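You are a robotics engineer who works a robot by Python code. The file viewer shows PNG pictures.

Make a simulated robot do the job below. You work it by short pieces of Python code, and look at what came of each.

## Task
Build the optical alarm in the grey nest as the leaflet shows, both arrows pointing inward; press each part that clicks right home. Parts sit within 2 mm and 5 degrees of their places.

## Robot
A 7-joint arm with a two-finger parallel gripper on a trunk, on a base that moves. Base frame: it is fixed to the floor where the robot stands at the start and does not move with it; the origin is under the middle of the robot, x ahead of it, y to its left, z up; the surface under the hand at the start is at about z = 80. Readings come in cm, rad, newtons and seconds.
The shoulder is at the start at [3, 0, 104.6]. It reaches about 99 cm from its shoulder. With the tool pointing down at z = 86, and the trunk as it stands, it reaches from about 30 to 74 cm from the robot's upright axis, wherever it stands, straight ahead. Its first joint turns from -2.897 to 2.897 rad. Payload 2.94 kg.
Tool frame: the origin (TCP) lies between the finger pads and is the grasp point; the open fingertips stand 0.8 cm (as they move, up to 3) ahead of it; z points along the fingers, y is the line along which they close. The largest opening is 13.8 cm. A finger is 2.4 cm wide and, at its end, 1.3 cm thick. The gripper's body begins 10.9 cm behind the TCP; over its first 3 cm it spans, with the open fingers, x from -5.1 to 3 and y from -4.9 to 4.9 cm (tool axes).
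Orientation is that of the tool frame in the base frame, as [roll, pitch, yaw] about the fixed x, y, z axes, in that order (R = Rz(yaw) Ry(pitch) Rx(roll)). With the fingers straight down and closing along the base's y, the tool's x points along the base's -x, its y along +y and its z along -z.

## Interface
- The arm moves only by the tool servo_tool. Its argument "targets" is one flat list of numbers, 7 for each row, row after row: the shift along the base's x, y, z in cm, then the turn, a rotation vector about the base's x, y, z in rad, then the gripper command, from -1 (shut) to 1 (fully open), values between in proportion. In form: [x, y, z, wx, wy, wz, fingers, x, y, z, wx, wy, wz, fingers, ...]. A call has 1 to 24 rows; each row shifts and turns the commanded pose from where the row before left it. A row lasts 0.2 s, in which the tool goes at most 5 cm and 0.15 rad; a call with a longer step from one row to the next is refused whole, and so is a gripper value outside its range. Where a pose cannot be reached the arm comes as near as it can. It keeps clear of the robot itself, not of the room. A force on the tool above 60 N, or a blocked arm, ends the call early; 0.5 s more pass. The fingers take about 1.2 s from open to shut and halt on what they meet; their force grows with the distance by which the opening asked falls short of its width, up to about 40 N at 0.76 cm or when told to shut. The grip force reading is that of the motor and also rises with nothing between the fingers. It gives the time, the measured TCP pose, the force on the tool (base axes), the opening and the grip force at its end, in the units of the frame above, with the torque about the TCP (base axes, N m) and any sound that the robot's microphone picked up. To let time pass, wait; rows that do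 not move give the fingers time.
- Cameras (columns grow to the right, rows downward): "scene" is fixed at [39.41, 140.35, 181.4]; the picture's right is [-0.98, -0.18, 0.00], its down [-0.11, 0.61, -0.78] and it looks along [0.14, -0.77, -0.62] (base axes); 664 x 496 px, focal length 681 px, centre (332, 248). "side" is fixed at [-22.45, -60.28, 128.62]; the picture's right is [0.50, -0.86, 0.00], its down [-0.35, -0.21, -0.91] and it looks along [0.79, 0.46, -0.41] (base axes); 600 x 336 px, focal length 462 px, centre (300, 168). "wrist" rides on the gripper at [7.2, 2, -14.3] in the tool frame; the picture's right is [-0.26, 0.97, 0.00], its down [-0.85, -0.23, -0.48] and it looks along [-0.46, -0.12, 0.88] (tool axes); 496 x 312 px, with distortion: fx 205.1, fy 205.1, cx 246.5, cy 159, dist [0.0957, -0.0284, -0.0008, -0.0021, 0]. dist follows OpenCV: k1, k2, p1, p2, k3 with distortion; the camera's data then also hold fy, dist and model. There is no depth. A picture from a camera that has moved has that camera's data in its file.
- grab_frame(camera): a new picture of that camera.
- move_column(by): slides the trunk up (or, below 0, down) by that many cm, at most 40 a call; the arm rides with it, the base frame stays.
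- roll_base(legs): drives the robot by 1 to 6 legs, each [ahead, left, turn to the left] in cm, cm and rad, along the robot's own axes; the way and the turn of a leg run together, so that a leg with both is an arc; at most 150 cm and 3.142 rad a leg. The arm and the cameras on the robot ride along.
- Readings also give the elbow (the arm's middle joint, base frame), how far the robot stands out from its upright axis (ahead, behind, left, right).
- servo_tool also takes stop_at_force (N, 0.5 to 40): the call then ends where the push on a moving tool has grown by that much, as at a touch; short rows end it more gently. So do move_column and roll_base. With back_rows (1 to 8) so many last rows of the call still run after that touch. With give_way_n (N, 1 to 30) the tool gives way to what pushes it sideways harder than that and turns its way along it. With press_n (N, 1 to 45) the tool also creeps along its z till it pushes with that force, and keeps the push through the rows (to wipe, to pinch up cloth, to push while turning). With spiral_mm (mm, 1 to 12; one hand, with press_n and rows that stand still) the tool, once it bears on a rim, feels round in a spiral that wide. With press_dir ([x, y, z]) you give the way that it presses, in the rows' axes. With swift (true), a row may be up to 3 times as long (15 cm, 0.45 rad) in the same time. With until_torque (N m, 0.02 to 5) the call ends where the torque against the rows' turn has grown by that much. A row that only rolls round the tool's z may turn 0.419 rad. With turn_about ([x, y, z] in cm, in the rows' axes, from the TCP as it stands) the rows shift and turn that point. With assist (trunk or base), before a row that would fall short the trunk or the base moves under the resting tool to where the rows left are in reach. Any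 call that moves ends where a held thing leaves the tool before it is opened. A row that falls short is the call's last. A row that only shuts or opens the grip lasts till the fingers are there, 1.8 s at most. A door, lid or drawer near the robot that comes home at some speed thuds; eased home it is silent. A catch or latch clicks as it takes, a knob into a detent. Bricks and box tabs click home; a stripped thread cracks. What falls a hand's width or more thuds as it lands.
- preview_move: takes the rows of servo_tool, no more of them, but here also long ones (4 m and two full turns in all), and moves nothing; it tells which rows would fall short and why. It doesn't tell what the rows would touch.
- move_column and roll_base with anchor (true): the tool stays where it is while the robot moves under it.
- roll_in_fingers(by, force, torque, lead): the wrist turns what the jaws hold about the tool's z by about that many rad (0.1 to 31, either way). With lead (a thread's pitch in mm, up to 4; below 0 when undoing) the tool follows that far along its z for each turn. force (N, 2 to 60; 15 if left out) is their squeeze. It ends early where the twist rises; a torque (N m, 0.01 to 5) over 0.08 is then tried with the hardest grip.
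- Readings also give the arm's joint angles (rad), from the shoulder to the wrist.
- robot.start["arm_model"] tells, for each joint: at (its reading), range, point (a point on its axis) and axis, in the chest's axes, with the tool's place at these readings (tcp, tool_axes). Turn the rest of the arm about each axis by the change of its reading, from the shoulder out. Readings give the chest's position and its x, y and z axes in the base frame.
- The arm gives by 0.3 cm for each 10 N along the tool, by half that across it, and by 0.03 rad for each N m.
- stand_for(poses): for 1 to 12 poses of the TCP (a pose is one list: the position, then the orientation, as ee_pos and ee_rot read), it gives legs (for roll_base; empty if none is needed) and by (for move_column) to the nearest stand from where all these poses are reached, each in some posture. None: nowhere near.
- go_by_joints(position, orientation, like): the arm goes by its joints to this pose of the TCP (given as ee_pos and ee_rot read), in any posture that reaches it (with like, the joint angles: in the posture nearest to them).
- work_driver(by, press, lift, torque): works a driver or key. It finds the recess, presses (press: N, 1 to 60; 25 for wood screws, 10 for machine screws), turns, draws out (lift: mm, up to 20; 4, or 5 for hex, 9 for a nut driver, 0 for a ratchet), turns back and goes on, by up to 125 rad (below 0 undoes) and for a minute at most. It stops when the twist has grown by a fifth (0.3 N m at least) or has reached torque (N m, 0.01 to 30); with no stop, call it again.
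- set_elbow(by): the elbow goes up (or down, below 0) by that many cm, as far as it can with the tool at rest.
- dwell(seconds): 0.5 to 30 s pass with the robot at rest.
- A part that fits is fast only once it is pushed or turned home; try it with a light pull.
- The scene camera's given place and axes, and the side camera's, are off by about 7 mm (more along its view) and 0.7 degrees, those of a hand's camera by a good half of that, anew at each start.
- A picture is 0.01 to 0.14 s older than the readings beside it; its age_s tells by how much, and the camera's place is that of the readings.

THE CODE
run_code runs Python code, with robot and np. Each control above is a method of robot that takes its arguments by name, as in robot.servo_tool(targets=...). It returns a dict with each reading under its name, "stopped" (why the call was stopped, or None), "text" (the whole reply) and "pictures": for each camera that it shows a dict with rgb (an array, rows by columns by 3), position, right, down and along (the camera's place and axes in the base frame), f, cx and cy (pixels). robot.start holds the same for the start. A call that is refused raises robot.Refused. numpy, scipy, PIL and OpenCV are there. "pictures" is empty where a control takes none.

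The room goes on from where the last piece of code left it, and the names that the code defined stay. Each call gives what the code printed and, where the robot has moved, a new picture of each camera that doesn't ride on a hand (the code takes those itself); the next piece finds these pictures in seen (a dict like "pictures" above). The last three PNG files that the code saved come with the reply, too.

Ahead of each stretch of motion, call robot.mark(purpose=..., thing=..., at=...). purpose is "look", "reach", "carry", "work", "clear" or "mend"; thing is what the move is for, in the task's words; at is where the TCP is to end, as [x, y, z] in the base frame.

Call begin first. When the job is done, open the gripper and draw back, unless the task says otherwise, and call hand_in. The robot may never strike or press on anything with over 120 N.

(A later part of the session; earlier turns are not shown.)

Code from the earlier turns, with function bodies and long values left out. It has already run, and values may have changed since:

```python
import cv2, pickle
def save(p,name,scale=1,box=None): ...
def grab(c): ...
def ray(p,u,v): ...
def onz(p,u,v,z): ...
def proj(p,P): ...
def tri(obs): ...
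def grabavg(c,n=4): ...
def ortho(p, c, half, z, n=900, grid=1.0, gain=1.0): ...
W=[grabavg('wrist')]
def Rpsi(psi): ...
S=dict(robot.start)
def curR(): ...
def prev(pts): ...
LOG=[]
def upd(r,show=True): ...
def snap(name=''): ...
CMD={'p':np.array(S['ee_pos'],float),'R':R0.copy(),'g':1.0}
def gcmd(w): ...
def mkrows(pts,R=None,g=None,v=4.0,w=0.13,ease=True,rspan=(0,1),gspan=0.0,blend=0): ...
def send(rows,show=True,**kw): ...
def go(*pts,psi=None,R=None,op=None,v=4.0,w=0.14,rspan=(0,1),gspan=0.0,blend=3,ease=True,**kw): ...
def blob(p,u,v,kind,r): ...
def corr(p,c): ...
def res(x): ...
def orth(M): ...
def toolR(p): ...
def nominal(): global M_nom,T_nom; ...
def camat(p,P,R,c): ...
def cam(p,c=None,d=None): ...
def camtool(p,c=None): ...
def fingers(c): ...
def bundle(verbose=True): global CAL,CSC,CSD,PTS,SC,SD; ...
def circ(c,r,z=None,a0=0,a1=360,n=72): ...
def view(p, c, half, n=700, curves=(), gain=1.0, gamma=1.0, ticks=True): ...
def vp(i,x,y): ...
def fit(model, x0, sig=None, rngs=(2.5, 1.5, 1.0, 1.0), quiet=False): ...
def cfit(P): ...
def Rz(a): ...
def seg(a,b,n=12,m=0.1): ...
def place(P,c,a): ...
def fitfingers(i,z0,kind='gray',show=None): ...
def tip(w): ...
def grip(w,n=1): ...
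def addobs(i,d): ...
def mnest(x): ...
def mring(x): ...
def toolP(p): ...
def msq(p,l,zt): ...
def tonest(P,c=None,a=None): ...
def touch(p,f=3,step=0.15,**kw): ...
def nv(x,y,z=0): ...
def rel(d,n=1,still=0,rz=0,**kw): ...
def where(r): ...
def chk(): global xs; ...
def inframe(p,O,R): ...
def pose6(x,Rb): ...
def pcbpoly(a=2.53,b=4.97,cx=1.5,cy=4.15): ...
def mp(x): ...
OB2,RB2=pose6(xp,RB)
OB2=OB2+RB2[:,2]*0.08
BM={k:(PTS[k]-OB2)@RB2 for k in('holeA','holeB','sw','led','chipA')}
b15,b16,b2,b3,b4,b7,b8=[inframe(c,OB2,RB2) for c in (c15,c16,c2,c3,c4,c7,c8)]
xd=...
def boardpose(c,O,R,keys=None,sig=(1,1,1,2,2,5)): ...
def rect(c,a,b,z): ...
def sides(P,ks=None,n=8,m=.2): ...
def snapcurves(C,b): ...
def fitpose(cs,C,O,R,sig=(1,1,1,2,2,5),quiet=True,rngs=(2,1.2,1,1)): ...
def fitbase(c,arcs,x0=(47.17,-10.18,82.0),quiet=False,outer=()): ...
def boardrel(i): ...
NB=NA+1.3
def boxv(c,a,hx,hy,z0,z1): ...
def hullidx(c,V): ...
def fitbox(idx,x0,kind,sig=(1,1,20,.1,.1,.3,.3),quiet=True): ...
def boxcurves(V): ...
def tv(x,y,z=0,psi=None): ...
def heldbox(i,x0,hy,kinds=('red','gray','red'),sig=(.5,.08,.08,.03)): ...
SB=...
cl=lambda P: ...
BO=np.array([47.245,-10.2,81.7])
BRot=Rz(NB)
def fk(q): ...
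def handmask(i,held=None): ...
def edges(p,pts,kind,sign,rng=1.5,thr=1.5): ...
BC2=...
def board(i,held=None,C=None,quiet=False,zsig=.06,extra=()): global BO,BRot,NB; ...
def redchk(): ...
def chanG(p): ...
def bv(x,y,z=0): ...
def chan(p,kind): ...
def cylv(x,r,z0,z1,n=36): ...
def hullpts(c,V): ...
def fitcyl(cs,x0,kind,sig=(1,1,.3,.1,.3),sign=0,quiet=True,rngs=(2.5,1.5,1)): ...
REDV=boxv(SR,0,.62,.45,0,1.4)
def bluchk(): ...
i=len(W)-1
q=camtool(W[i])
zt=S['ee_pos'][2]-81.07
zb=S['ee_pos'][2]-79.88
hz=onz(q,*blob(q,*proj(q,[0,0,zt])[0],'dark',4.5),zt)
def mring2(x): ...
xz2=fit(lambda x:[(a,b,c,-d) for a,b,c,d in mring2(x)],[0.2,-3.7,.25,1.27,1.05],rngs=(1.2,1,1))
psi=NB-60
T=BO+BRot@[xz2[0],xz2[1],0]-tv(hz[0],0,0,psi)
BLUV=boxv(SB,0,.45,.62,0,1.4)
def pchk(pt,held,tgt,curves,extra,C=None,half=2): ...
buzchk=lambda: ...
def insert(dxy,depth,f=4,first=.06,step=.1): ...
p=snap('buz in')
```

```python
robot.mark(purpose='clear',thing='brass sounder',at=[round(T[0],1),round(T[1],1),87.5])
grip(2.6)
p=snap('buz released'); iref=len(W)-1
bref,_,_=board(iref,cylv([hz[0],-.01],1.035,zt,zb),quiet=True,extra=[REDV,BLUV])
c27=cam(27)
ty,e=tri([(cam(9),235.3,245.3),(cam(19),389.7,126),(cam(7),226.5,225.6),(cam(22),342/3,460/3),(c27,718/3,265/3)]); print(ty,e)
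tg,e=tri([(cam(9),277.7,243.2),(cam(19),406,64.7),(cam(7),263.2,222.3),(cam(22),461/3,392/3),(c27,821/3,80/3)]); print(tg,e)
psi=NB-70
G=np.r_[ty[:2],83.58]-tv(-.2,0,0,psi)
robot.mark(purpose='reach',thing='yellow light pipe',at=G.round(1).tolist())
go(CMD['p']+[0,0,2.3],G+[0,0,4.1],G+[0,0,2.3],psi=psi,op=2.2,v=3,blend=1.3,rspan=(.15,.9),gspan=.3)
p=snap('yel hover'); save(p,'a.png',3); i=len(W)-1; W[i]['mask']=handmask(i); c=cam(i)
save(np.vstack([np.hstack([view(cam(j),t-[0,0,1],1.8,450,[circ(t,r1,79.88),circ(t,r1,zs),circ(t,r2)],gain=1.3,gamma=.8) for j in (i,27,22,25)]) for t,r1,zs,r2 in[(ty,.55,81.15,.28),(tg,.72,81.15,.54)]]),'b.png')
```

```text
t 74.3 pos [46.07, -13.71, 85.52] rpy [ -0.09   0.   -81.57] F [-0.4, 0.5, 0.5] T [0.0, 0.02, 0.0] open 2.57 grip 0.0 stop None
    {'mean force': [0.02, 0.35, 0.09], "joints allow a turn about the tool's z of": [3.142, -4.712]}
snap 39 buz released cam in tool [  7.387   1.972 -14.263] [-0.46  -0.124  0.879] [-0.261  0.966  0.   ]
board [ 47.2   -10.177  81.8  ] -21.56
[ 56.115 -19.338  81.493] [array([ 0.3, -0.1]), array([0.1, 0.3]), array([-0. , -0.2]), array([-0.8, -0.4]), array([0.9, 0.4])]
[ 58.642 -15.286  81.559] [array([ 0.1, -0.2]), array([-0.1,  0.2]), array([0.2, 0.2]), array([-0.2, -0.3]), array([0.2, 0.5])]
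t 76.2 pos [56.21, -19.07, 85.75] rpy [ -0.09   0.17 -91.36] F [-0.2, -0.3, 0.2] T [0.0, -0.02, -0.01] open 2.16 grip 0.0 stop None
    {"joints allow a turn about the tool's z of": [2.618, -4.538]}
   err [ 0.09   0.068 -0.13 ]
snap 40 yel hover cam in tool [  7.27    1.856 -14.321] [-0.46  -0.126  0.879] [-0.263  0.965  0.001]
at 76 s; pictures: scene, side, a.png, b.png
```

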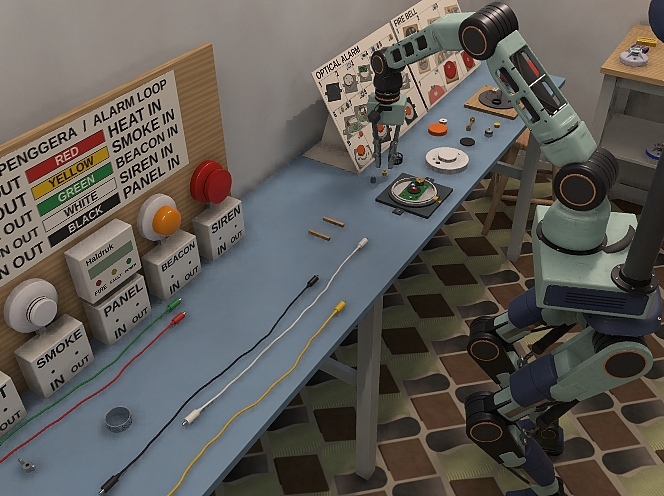

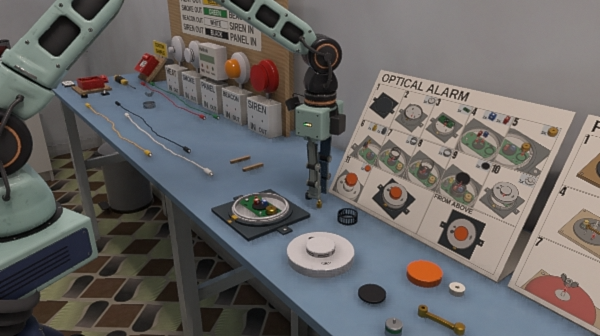

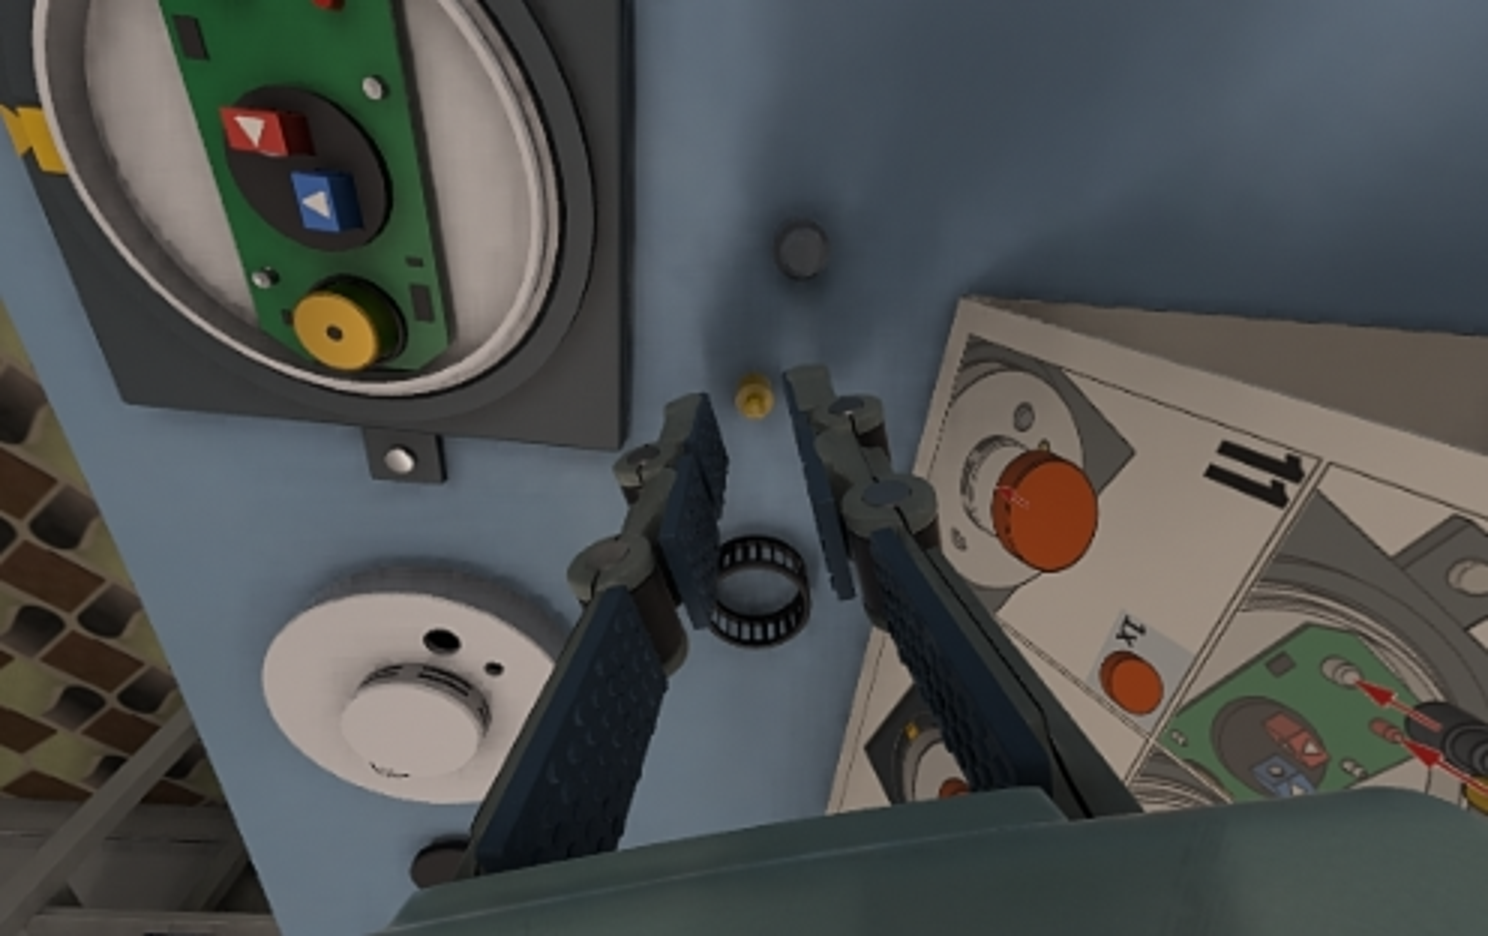

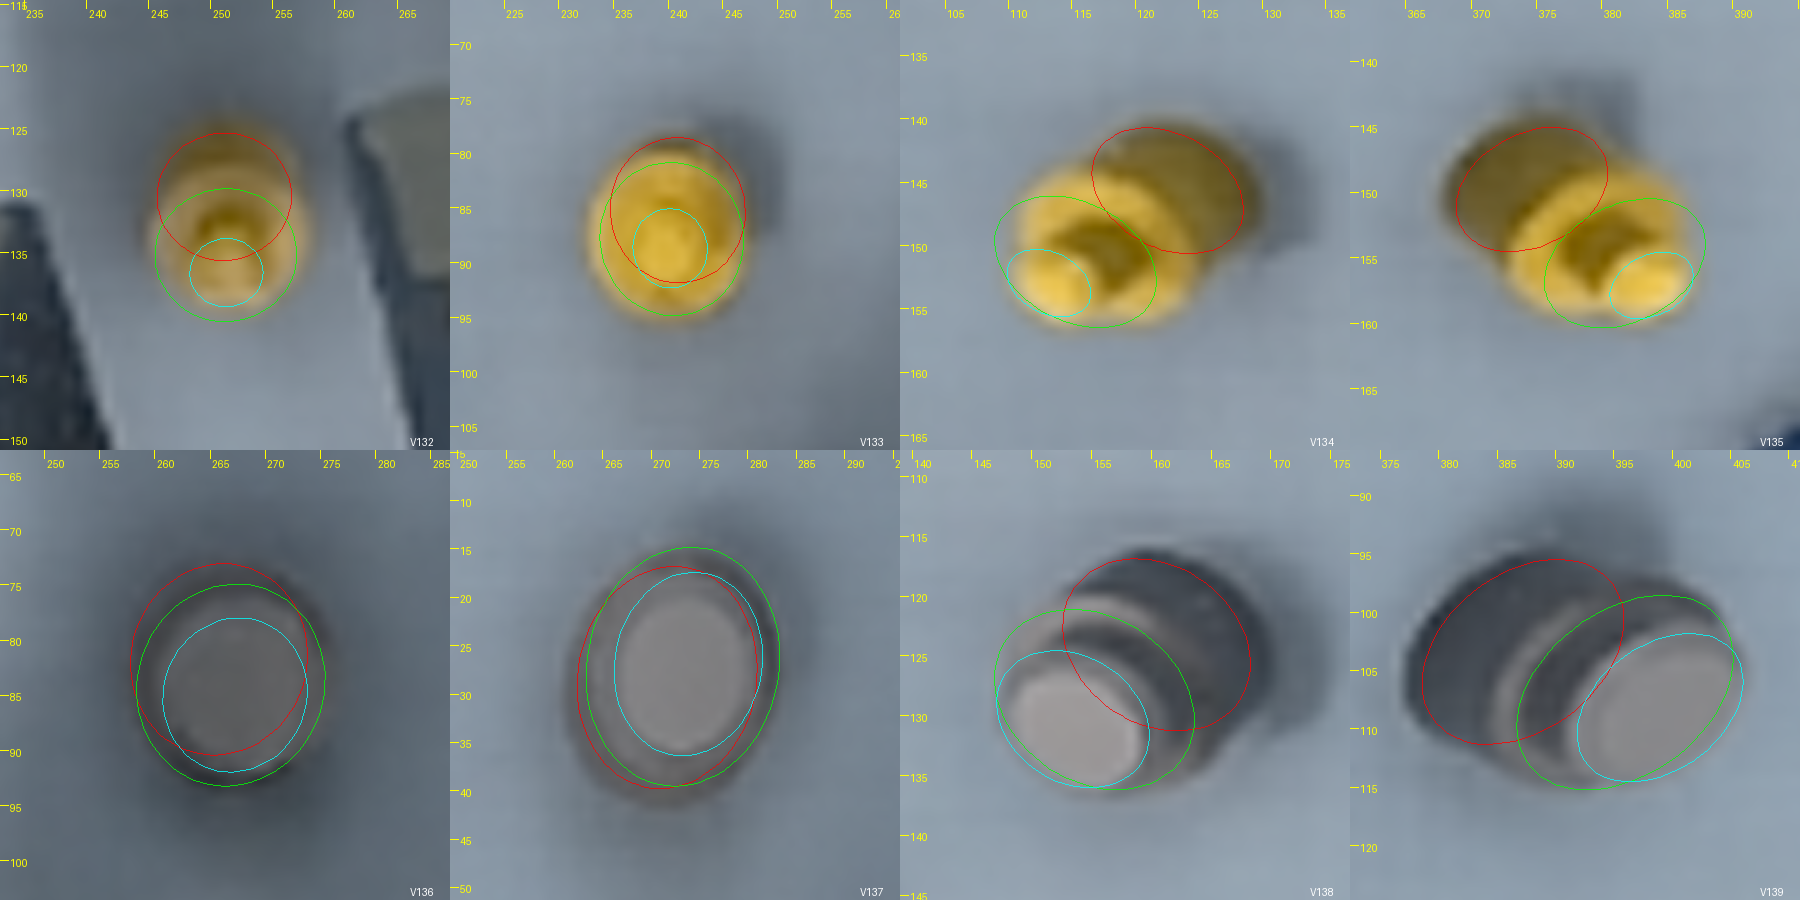

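```python
c=cam(40); print((ty-c['P'])@c['R'])
go(CMD['p']+tv(-.03,-.05,2.25),op=1.9,v=1.3); grip(0.6)
p=snap('yel gripped'); i=len(W)-1; q=camtool(W[i]); q['mask']=handmask(i)
zt=S['ee_pos'][2]-81.52; zs=S['ee_pos'][2]-80.88; zb=S['ee_pos'][2]-79.88
r1=S['opening']/2
hy=fit(lambda x:[(q,circ(x,x[2],zb,-60,60,16),'yel',0),(q,circ(x,x[2],zs,120,240,16),'yel',0),(q,circ(x,x[2],zs,-50,50,16),'gray',0)],[-.2,0,r1],sig=[1,.02,.02],rngs=(1.5,1,1))
save(np.hstack([view(q,[0,0,zs],1.8,600,cv,gain=1.5) for cv in([],[circ(hy,r1,zb),circ(hy,r1,zs),circ(hy,.29,zt)])]),'a.png')
save(np.hstack([view(b,[.2,3.7,.3],2.2,600,[circ(BM['led'],.28,0),circ(BM['led'],.28,.4),circ(BM['sw'],.47,0),circ(BM['sw'],.47,.3),circ(BM['sw'],.33,.5)],gain=1.6) for b in(bref,b4,inframe(cam(6),OB2,RB2))]),'b.png')
```

```text
[-0.275 -0.07   4.251]
t 77.0 pos [56.21, -19.13, 83.45] rpy [ -0.09   0.17 -91.36] F [-0.2, -0.7, -0.8] T [0.02, -0.01, 0.01] open 1.83 grip 0.1 stop None
    {"joints allow a turn about the tool's z of": [2.618, -4.538]}
   err [ 0.14   0.037 -0.18 ]
t 78.1 pos [56.21, -19.13, 83.47] rpy [ -0.09   0.06 -91.36] F [0.0, -0.1, 0.0] T [0.03, 0.06, 0.01] open 1.19 grip 21.2 stop None
    {'mean force': [0.05, 0.01, 0.01], "joints allow a turn about the tool's z of": [2.618, -4.538]}
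snap 41 yel gripped cam in tool [  7.302   1.894 -14.286] [-0.457 -0.125  0.881] [-0.262  0.965  0.001]
fit [-0.204 -0.011  0.595] [(8, 0.0, 0.08), (3, 0.0, 0.08), (8, -0.05, 0.16)]
at 78 s; pictures: scene, side, a.png, b.png
```

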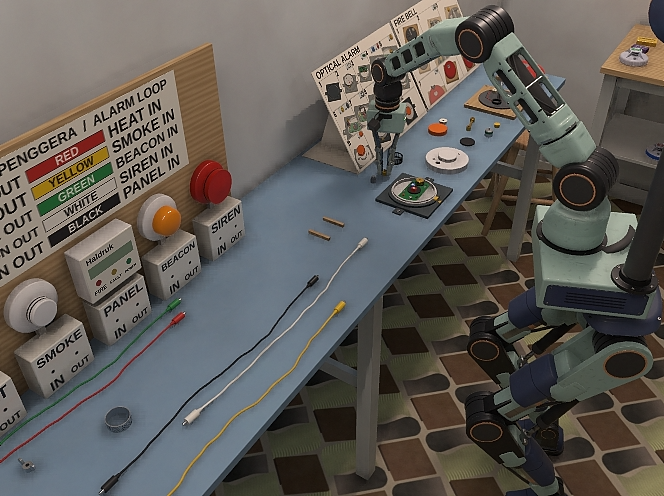

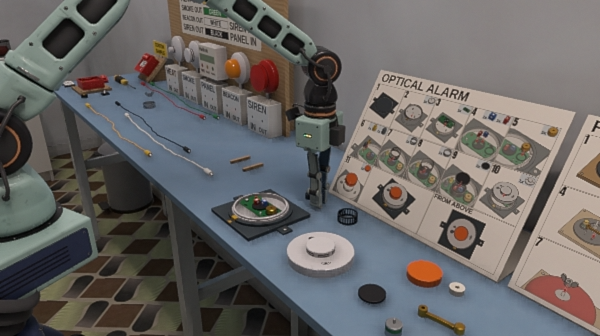

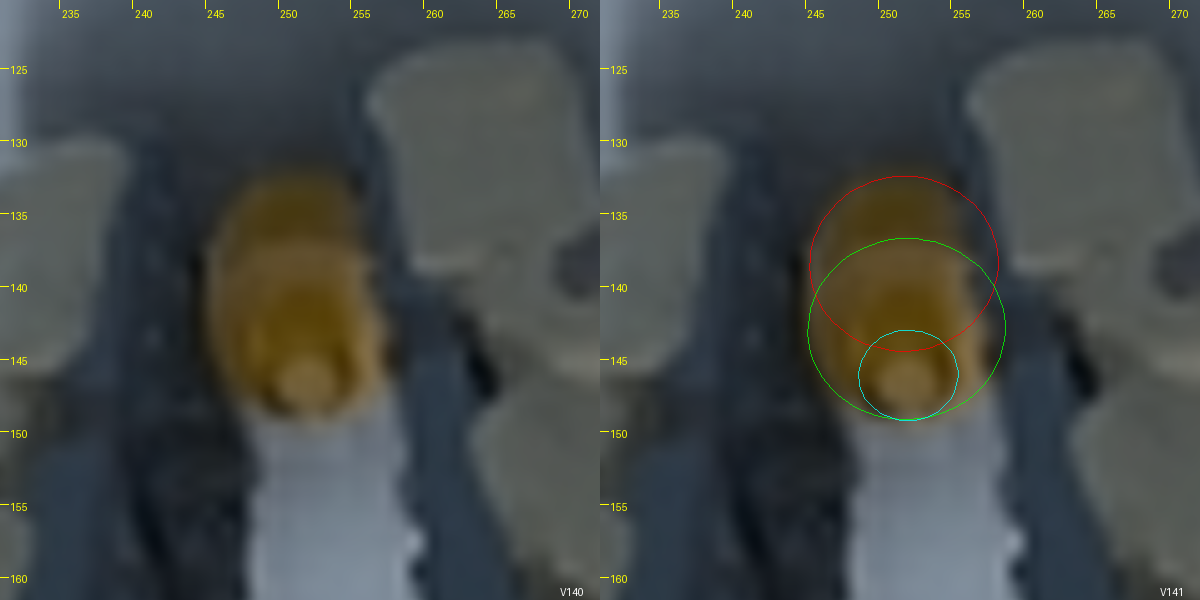

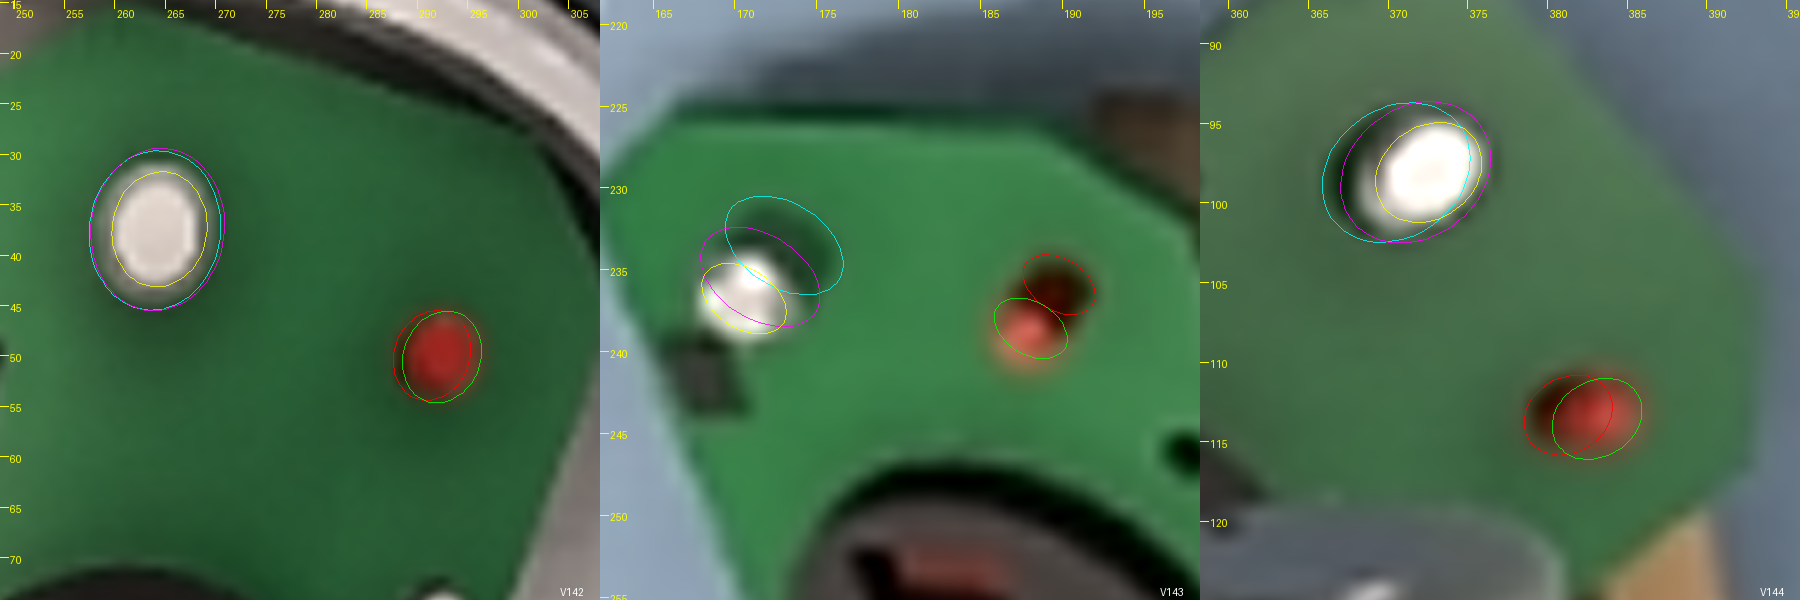

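```python
xr_=fit(lambda x:[(bref,circ(x,5.34,x[2],-20,230,60),'gray',1),(bref,circ(x,5.9,x[2]-.4,10,168,40),'gray',-1)],[0,0,.4],sig=[1,1,.03])
RIM=snapcurves([(circ(xr_,5.34,xr_[2],a,a+36,10),'gray') for a in(-20,20,140,180)]+[(circ(xr_,5.9,xr_[2]-.4,a,a+36,10),'gray') for a in(10,50,90,130)],bref)
BC3=[e for e in BC2]+RIM
BUZV=cylv(xz2,1.3,0,1.25)
LEDT=np.r_[BM['led'][:2],.58]
psi=NB-70
T=BO+BRot@LEDT-tv(hy[0],0,0,psi); T[2]=81.7+.58+zb+.45
robot.mark(purpose='carry',thing='yellow light pipe',at=[round(T[0],1),round(T[1],1),85.3])
go(CMD['p']+[0,0,4.0],T+[0,0,1.3],T,psi=psi,v=3,blend=1.2)
p=snap('yel over led'); save(p,'a.png',5,(150,50,350,230))
yelchk=lambda:pchk([hy[0],-.01,zb],cylv(hy,.6,zs,zb),LEDT,[circ(LEDT,.28)],[REDV,BLUV,BUZV],C=BC3)
d=yelchk()
```

```text
fit [-0.016 -0.02   0.422] [(60, -0.1, 0.13), (39, 0.09, 0.16)]
t 80.1 pos [49.67, -7.14, 86.19] rpy [ -0.21   0.17 -91.36] F [0.3, -0.3, -0.6] T [0.01, -0.03, -0.01] open 1.19 grip 21.0 stop None
    {"joints allow a turn about the tool's z of": [2.793, -5.061]}
   err [-0.065 -0.059 -0.13 ]
snap 42 yel over led cam in tool [  7.348   2.165 -14.296] [-0.459 -0.123  0.88 ] [-0.262  0.965 -0.002]
board [ 47.171 -10.113  81.85 ] -20.72
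part bottom - target [ 0.062 -0.134  0.163] yaw 19.36
at 80 s; pictures: scene, side, a.png, b.png
```

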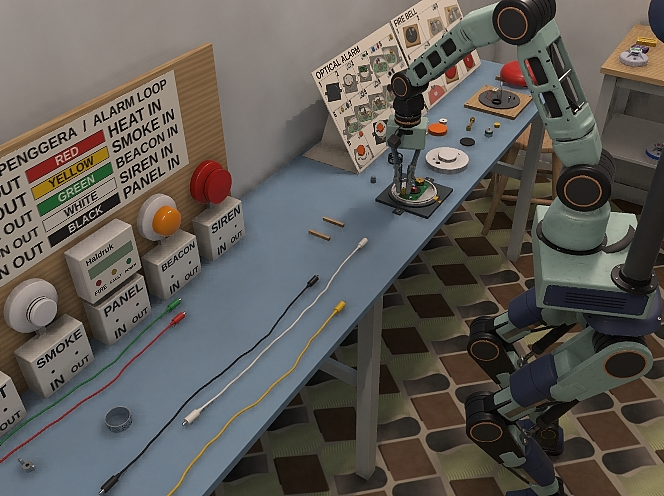

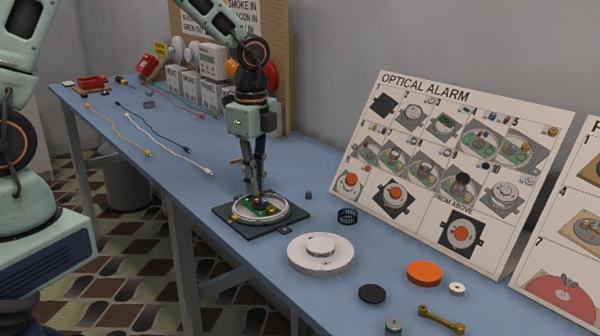

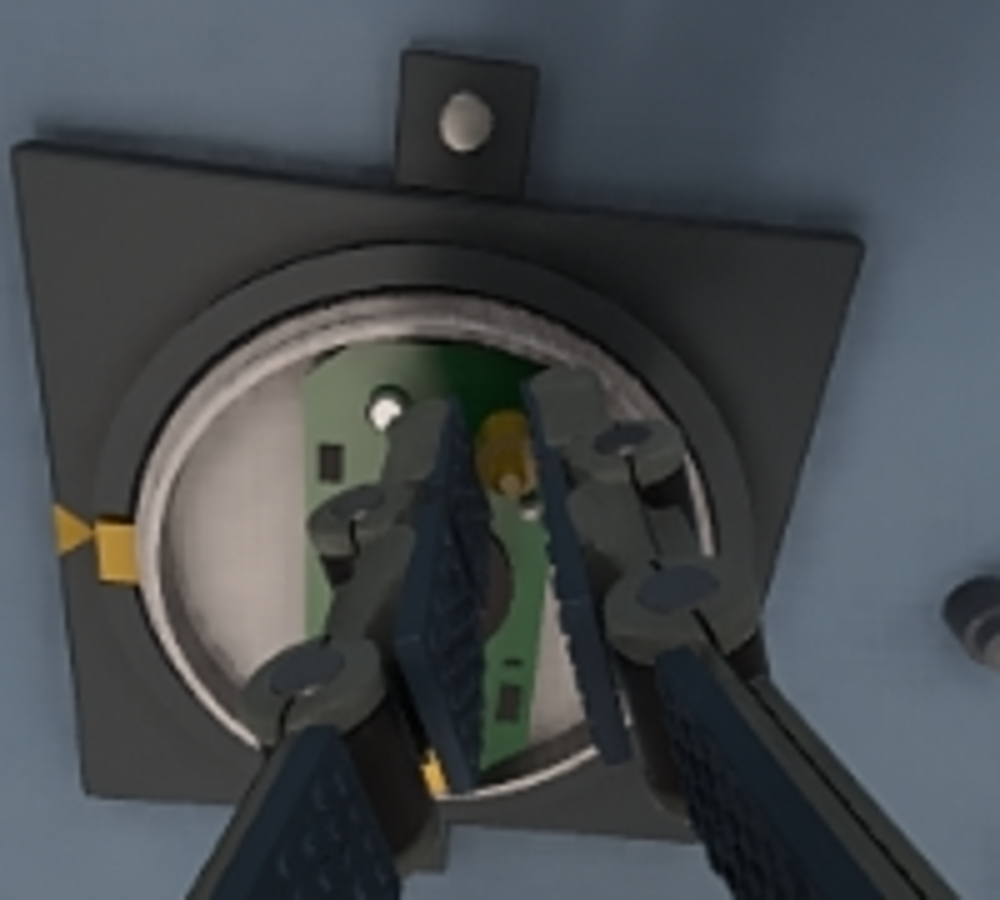

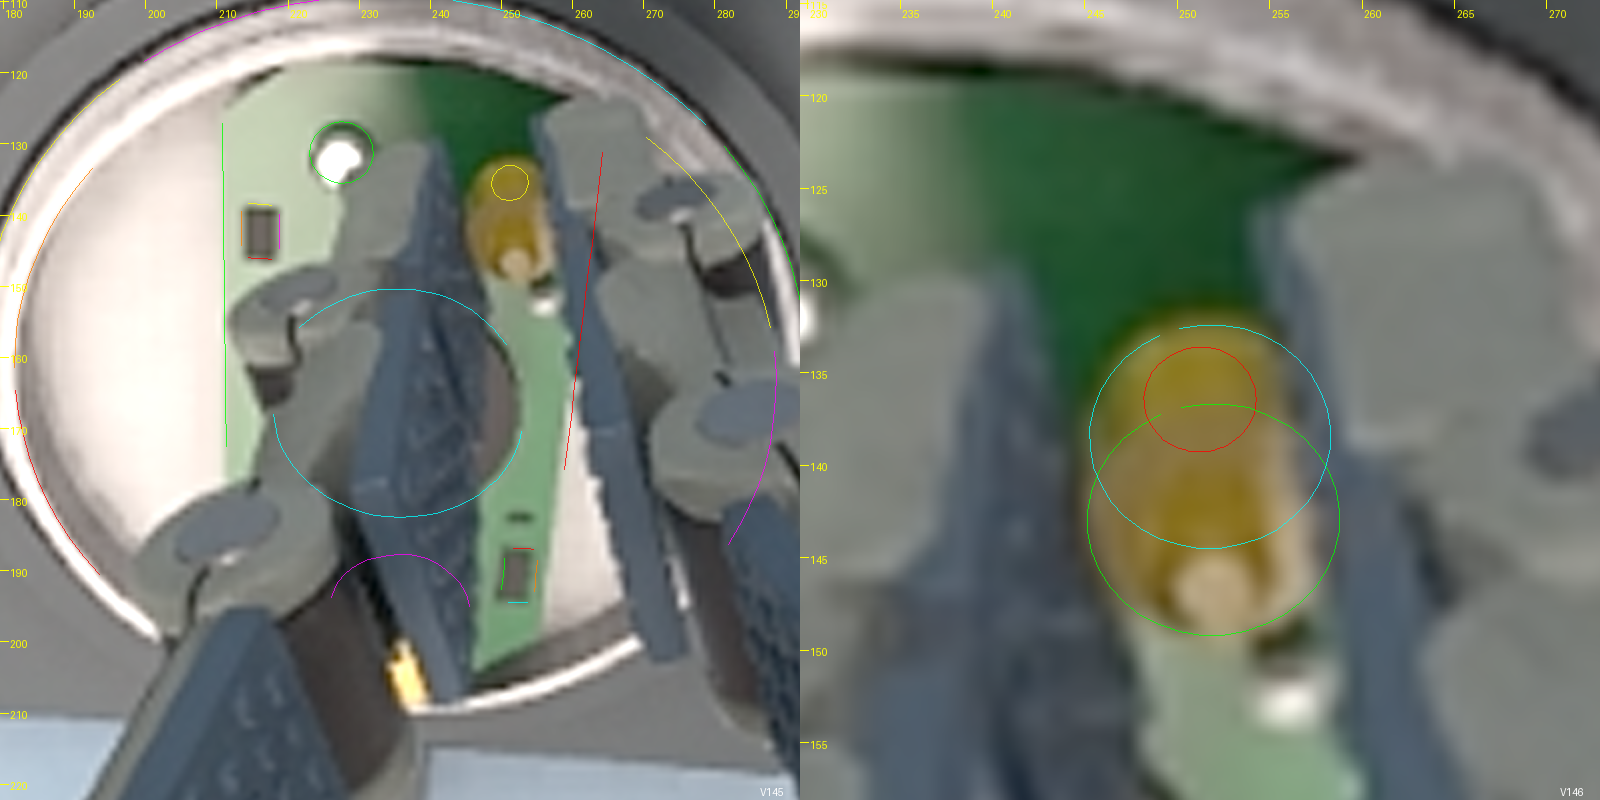

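```python
def handmask(i,held=None):
    q=camtool(W[i]); w=W[i]['S']['opening']/2; m=np.zeros((312*4,496*4),np.uint8); B=[]; e=min(tip(2*w),3.0)-3.0
    for s in(-1,1):
        B+=[((-1.15,1.15),(s*w,s*(w+1.35)),(-4.6+e,3.0+e)),((-1.35,1.35),(s*(w+.4),s*(w+2.2)),(-1.5+e,.2+e)),((-1.4,1.4),(s*(w+.5),s*(w+2.6)),(-7+e,-3.5+e))]
    V=[np.array([(x,y,z) for x in b[0] for y in b[1] for z in b[2]]) for b in B]+([] if held is None else [held])
    for v in V: cv2.fillConvexPoly(m,cv2.convexHull((proj(q,v)*4).astype(np.int32)),1)
    return cv2.dilate(m,np.ones((11,11),np.uint8))
BC4=[e for j,e in enumerate(BC2) if j!=len(BC2)-2]+RIM+[(seg((2.52,-4,0),(2.52,-1,0),12,0),'green'),(seg((-2.52,-1,0),(-2.52,-4,0),12,0),'green'),(circ(xd,xd[3],xd[2],-30,20,10),'green')]
for C,zs_ in((BC4,.06),(BC4,.02),([e for e in BC4 if not any(e is r for r in RIM)],.06)):
    b,P,R=board(42,cylv(hy,.6,zs,zb),C=C,quiet=False,zsig=zs_,extra=[REDV,BLUV,BUZV]); print(P+R@[hy[0],-.01,zb]-LEDT, onz(b,*blob(b,*proj(b,BM['sw'])[0],'B',5.5),BM['sw'][2])-BM['sw'])
yelchk=lambda:pchk([hy[0],-.01,zb],cylv(hy,.6,zs,zb),LEDT,[circ(LEDT,.28)],[REDV,BLUV,BUZV],C=BC4)
d=yelchk()
```

```text
fit [-0.051 -0.025  0.048 -0.04   0.011 -0.609] [(8, -0.22, 0.15), (5, -0.01, 0.1), (5, 0.17, 0.08), (5, 0.19, 0.08), (1, 0.13, 0.0), (5, 0.0, 0.16), (3, 0.11, 0.05), (5, 0.61, 0.06), (5, 0.29, 0.04), (1, 0.19, 0.0), (10, 0.2, 0.11), (7, 0.0, 0.14), (9, -0.51, 0.21), (10, -0.1, 0.28), (10, 0.0, 0.08), (11, 0.17, 0.12), (9, 0.09, 0.09)]
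board [ 47.12  -10.138  81.748] -21.33
[ 0.063 -0.079  0.266] [-0.069 -0.05  -0.   ]
fit [-0.004 -0.003  0.034 -0.054  0.011  0.025] [(8, -0.21, 0.15), (5, -0.01, 0.11), (5, 0.09, 0.05), (5, 0.21, 0.08), (1, 0.21, 0.0), (5, -0.11, 0.19), (3, 0.1, 0.05), (5, 0.62, 0.06), (5, 0.3, 0.04), (1, 0.21, 0.0), (10, 0.2, 0.13), (7, -0.0, 0.14), (9, -0.49, 0.19), (10, -0.14, 0.25), (10, 0.01, 0.09), (11, 0.09, 0.15), (9, 0.1, 0.07)]
board [ 47.117 -10.141  81.734] -21.3
[ 0.067 -0.076  0.281] [-0.066 -0.051  0.   ]
fit [-0.034 -0.068 -0.024  0.006  0.007  0.175] [(7, -0.11, 0.16), (4, 0.06, 0.12), (5, 0.11, 0.05), (5, 0.01, 0.12), (5, 0.09, 0.16), (3, 0.01, 0.0), (5, 0.04, 0.07), (4, 0.39, 0.04), (1, -0.17, 0.0), (11, 0.01, 0.12), (9, -0.07, 0.08)]
board [ 47.083 -10.209  81.676] -21.13
[ 0.085 -0.003  0.335] [-0.052  0.007 -0.   ]
board [ 47.12  -10.137  81.748] -21.32
part bottom - target [ 0.064 -0.08   0.266] yaw 19.96
at 80 s; pictures: b.png
```

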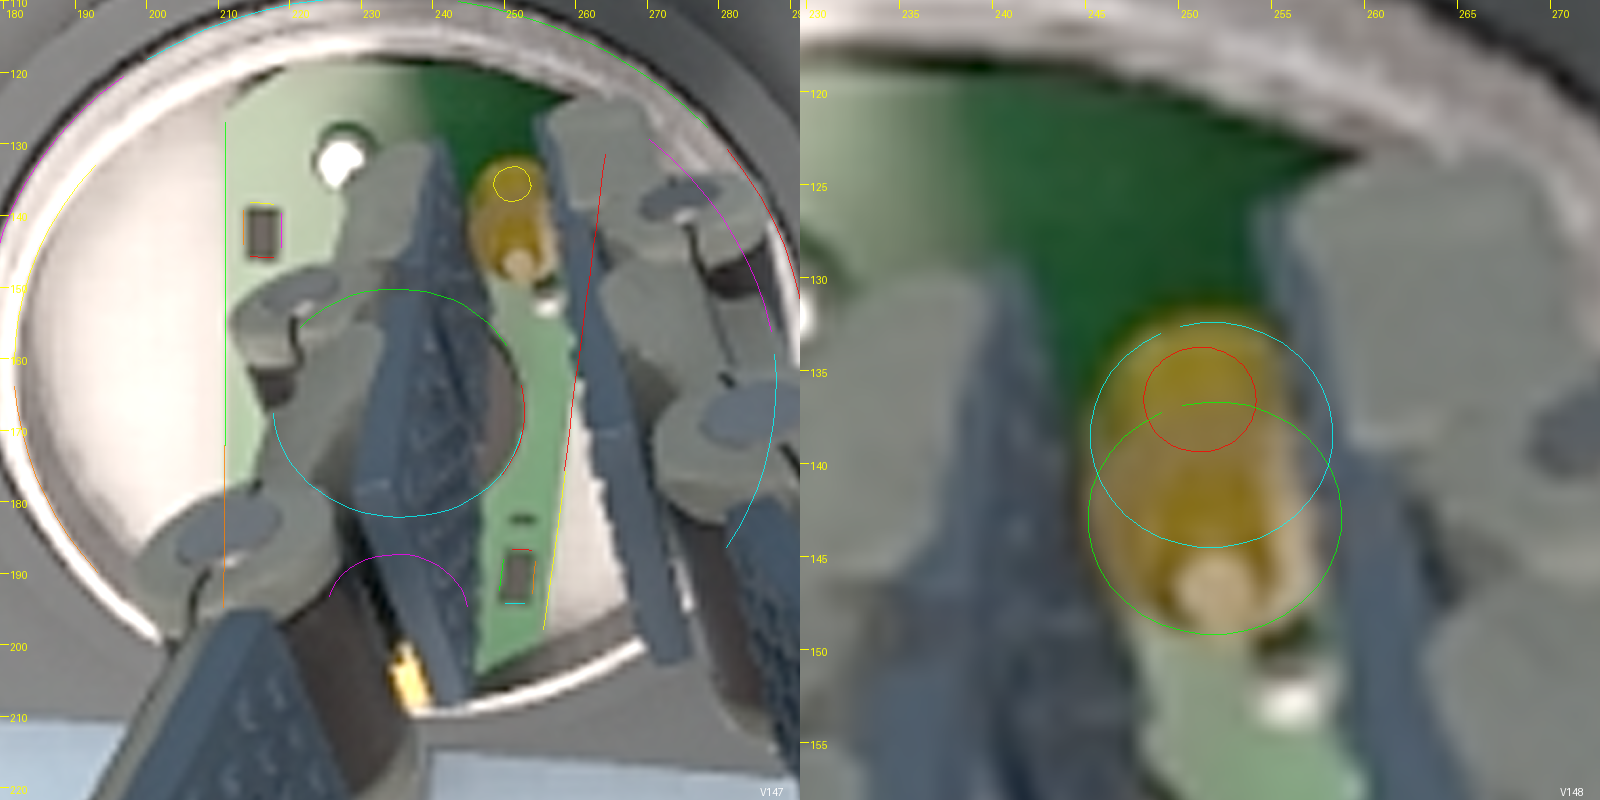

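```python
BC5=[e for e in BC4 if not any(e is r for r in RIM)]
yelchk=lambda:pchk([hy[0],-.01,zb],cylv(hy,.6,zs,zb),LEDT,[circ(LEDT,.28)],[REDV,BLUV,BUZV],C=BC5)
r=insert((-.08,.03),1.4,3.5,first=.1,step=.12)
p=snap('yel in'); d=yelchk()
```

```text
t 82.6 pos [49.63, -7.02, 85.36] rpy [ -0.09   0.17 -91.36] F [0.5, 0.6, -0.1] T [0.03, 0.0, 0.05] open 1.19 grip 21.4 stop stopped in row 10: the force on the tool changed by as much as was asked; the commanded pose now lies on the row's line, as far along as the tool got
    {"joints allow a turn about the tool's z of": [2.793, -5.061], 'stopped in row 10': "the force on the tool changed by as much as was asked; the commanded pose now lies on the row's line, as far along as the tool got"}
snap 43 yel in cam in tool [  7.353   2.004 -14.311] [-0.459 -0.126  0.879] [-0.263  0.965  0.   ]
board [ 47.117 -10.151  81.716] -20.92
part bottom - target [-0.005  0.02  -0.532] yaw 19.56
at 83 s; pictures: scene, side, b.png
```

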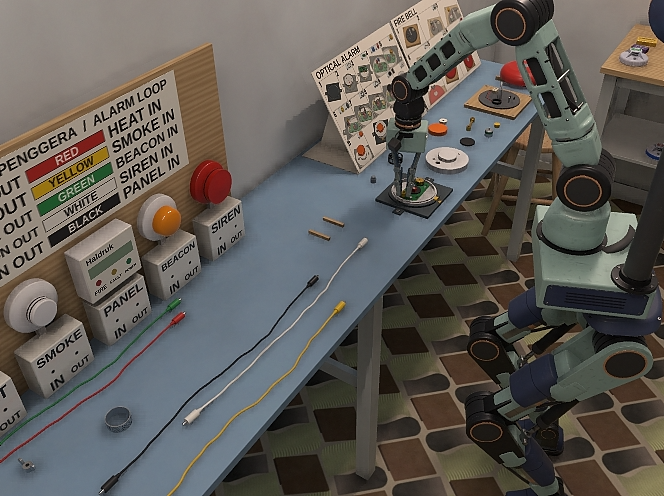

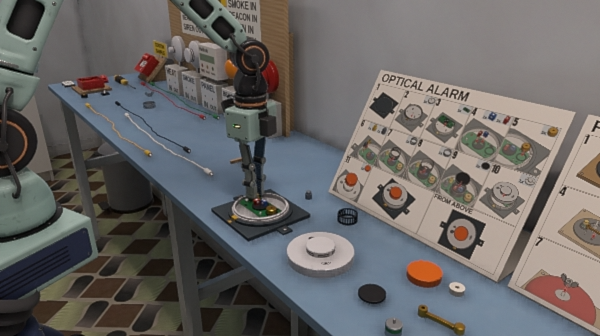

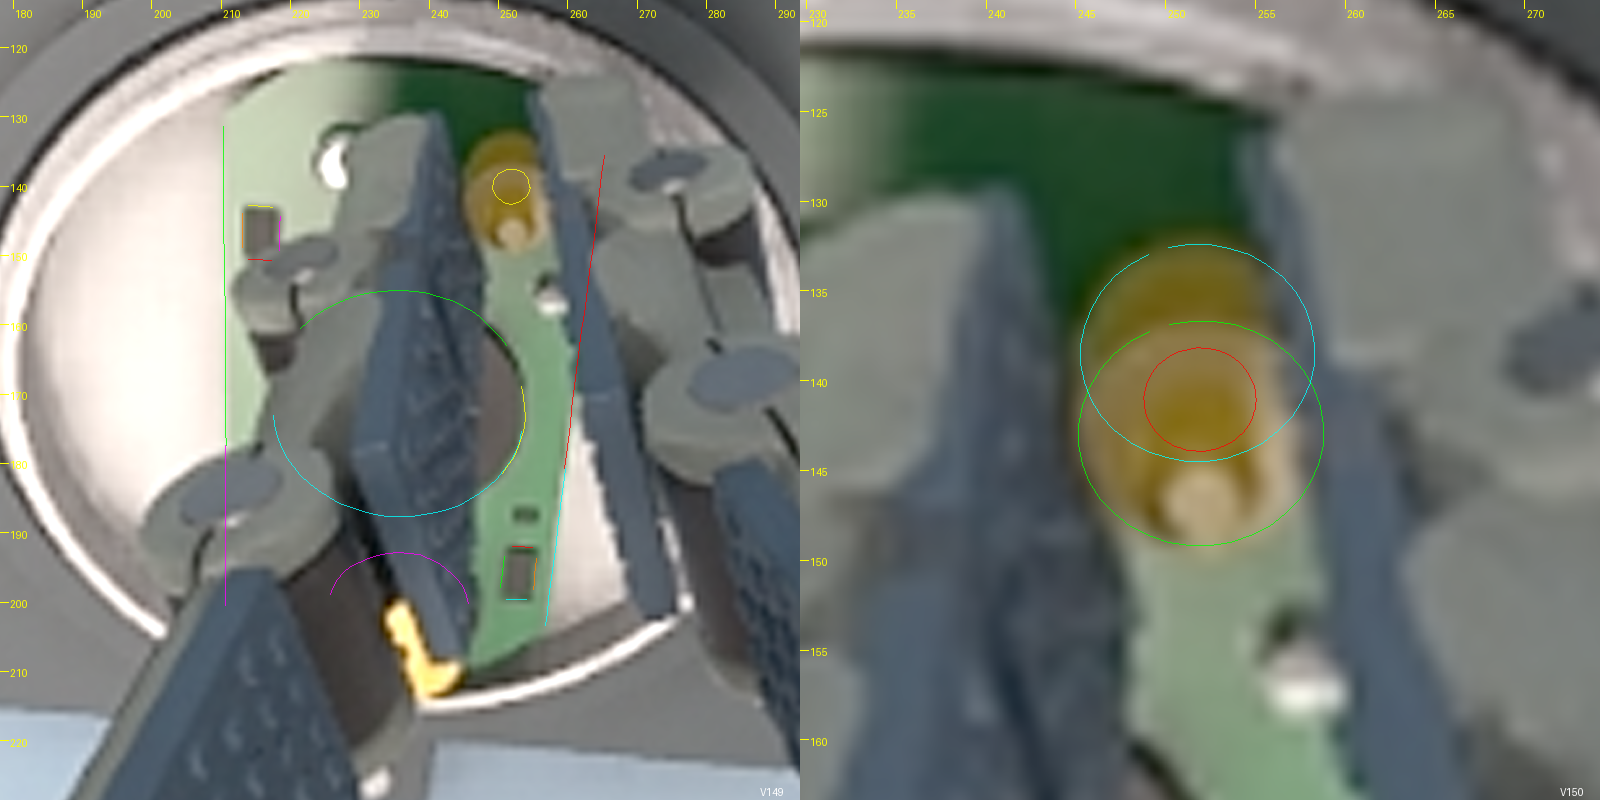

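```python
robot.mark(purpose='work',thing='yellow light pipe',at=[round(T[0],1),round(T[1],1),85.3])
r=rel([0,0,-.24],1,2); where(r)
p=snap('yel pressed'); d=yelchk()
```

```text
t 83.3 pos [49.62, -7.02, 85.36] rpy [ -0.09   0.06 -91.36] F [-0.4, 0.5, 5.5] T [-0.01, 0.04, 0.02] open 1.19 grip 20.9 stop None
    {'mean force': [0.03, -0.06, 5.11], "joints allow a turn about the tool's z of": [2.793, -5.061]}
contact (nest axes) [-0.649 -0.479  0.   ] Fz 5.11
snap 44 yel pressed cam in tool [  7.335   2.014 -14.326] [-0.458 -0.126  0.88 ] [-0.263  0.965  0.001]
board [ 47.118 -10.166  81.721] -21.0
part bottom - target [-0.022  0.023 -0.535] yaw 19.64
at 83 s; pictures: scene, side, b.png
```

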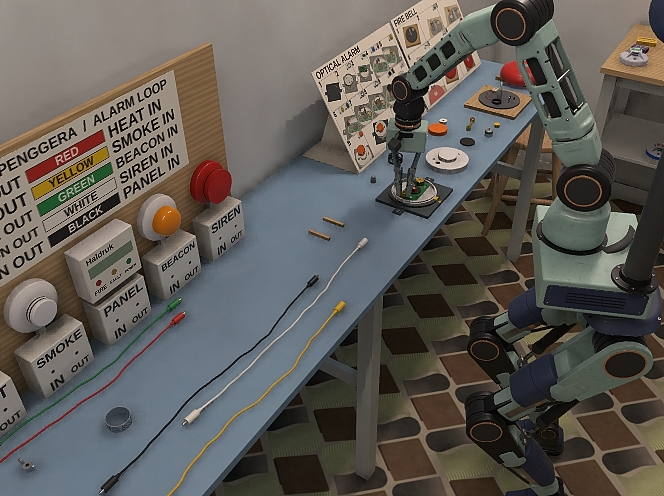

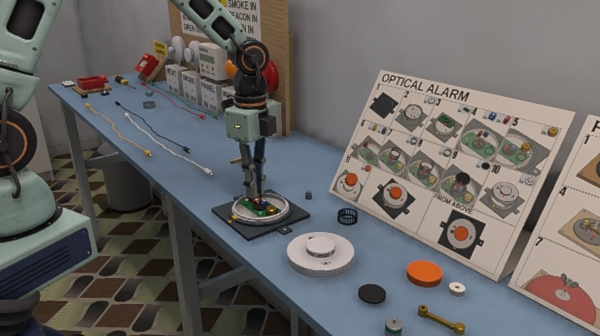

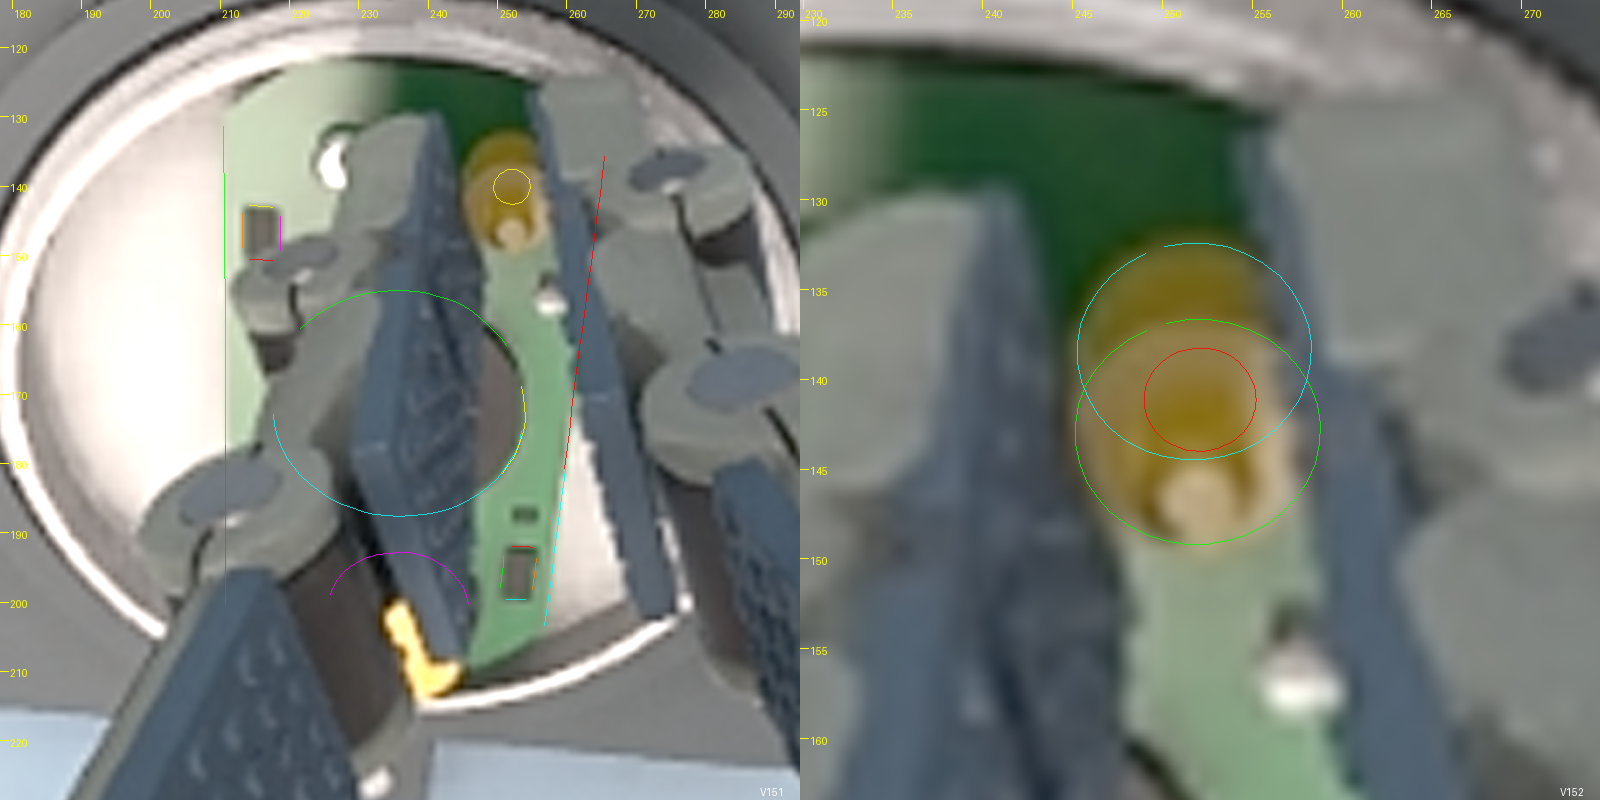

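```python
Ts=[r['wrist_torque']]
for k in range(3): rr=robot.dwell(seconds=0.5); Ts.append(rr['wrist_torque']); print(rr['wrist_torque'],rr['ft_force'],rr.get('mean force'))
T0=np.mean([l['wrist_torque'] for l in LOG if not l['stopped'] and abs(l['ft_force'][2])<1],0); print(T0)
where({'ft_force':[0,0,5.1],'wrist_torque':np.mean(Ts,0)-T0})
```

```text
[0.0, 0.06, -0.02] [0.1, 0.1, 4.8] [-0.3, 0.44, 5.29]
[-0.01, 0.03, 0.0] [-0.1, -0.3, 5.0] [-0.32, 0.47, 4.99]
[0.02, 0.05, -0.03] [-0.8, 0.3, 4.0] [-0.03, 0.43, 4.97]
[ 0.002 -0.004  0.002]
contact (nest axes) [-0.876 -0.411  0.   ] Fz 5.1
at 85 s; pictures: scene, side
```

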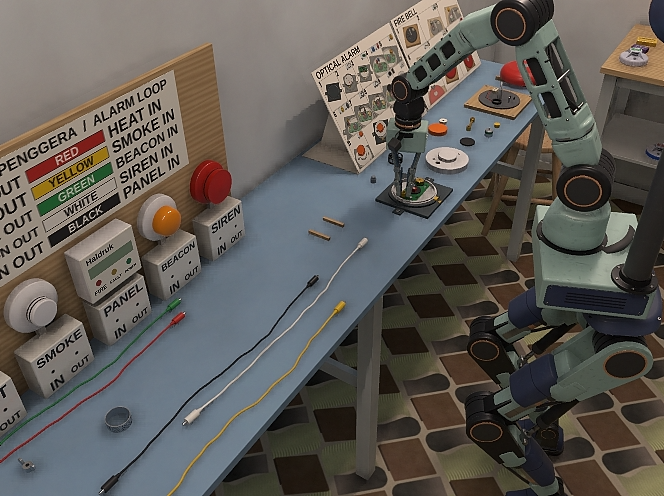

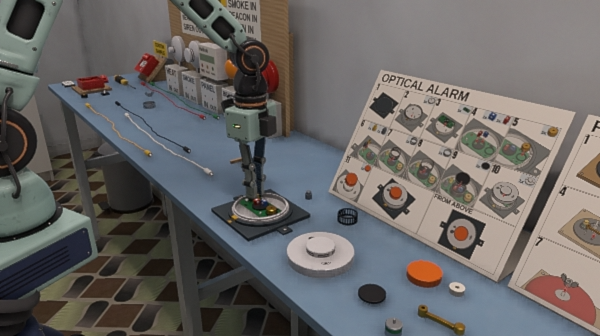

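```python
r=rel([0,0,-.3],1,2); where(r)
p=snap('yel pressed'); a1=view(camtool(p),[0,0,zs],1.5,600,gain=1.5)
robot.mark(purpose='clear',thing='yellow light pipe',at=[round(T[0],1),round(T[1],1),87.5])
g=CMD['g']; CMD['g']=gcmd(1.6); send([[0,0,.55,0,0,0,g],[0,0,0,0,0,0,CMD['g']]]); CMD['p']+=[0,0,.55]
p=snap('yel released'); d=yelchk(); save(np.hstack([a1,view(camtool(p),[0,0,zs],1.5,600,gain=1.5)]),'a.png')
```

```text
t 85.5 pos [49.75, -6.93, 85.23] rpy [  0.03   0.06 -91.48] F [-0.7, 1.4, 9.8] T [0.03, 0.07, 0.0] open 1.19 grip 21.2 stop None
    {'mean force': [-0.18, 1.58, 10.02], "joints allow a turn about the tool's z of": [2.793, -5.061]}
contact (nest axes) [-0.76   0.011  0.   ] Fz 10.02
snap 45 yel pressed cam in tool [  7.207   1.944 -14.332] [-0.459 -0.125  0.879] [-0.261  0.965  0.001]
t 86.2 pos [49.76, -7.08, 85.3] rpy [ -0.09   0.06 -91.36] F [0.9, 0.6, -0.4] T [0.02, 0.02, 0.03] open 1.55 grip 0.2 stop None
    {"joints allow a turn about the tool's z of": [2.793, -5.061]}
snap 46 yel released cam in tool [  7.322   1.904 -14.346] [-0.459 -0.124  0.88 ] [-0.262  0.965 -0.   ]
board [ 47.165 -10.212  81.673] -20.79
part bottom - target [ 0.072  0.032 -0.544] yaw 19.43
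at 86 s; pictures: scene, side, b.png, a.png
```

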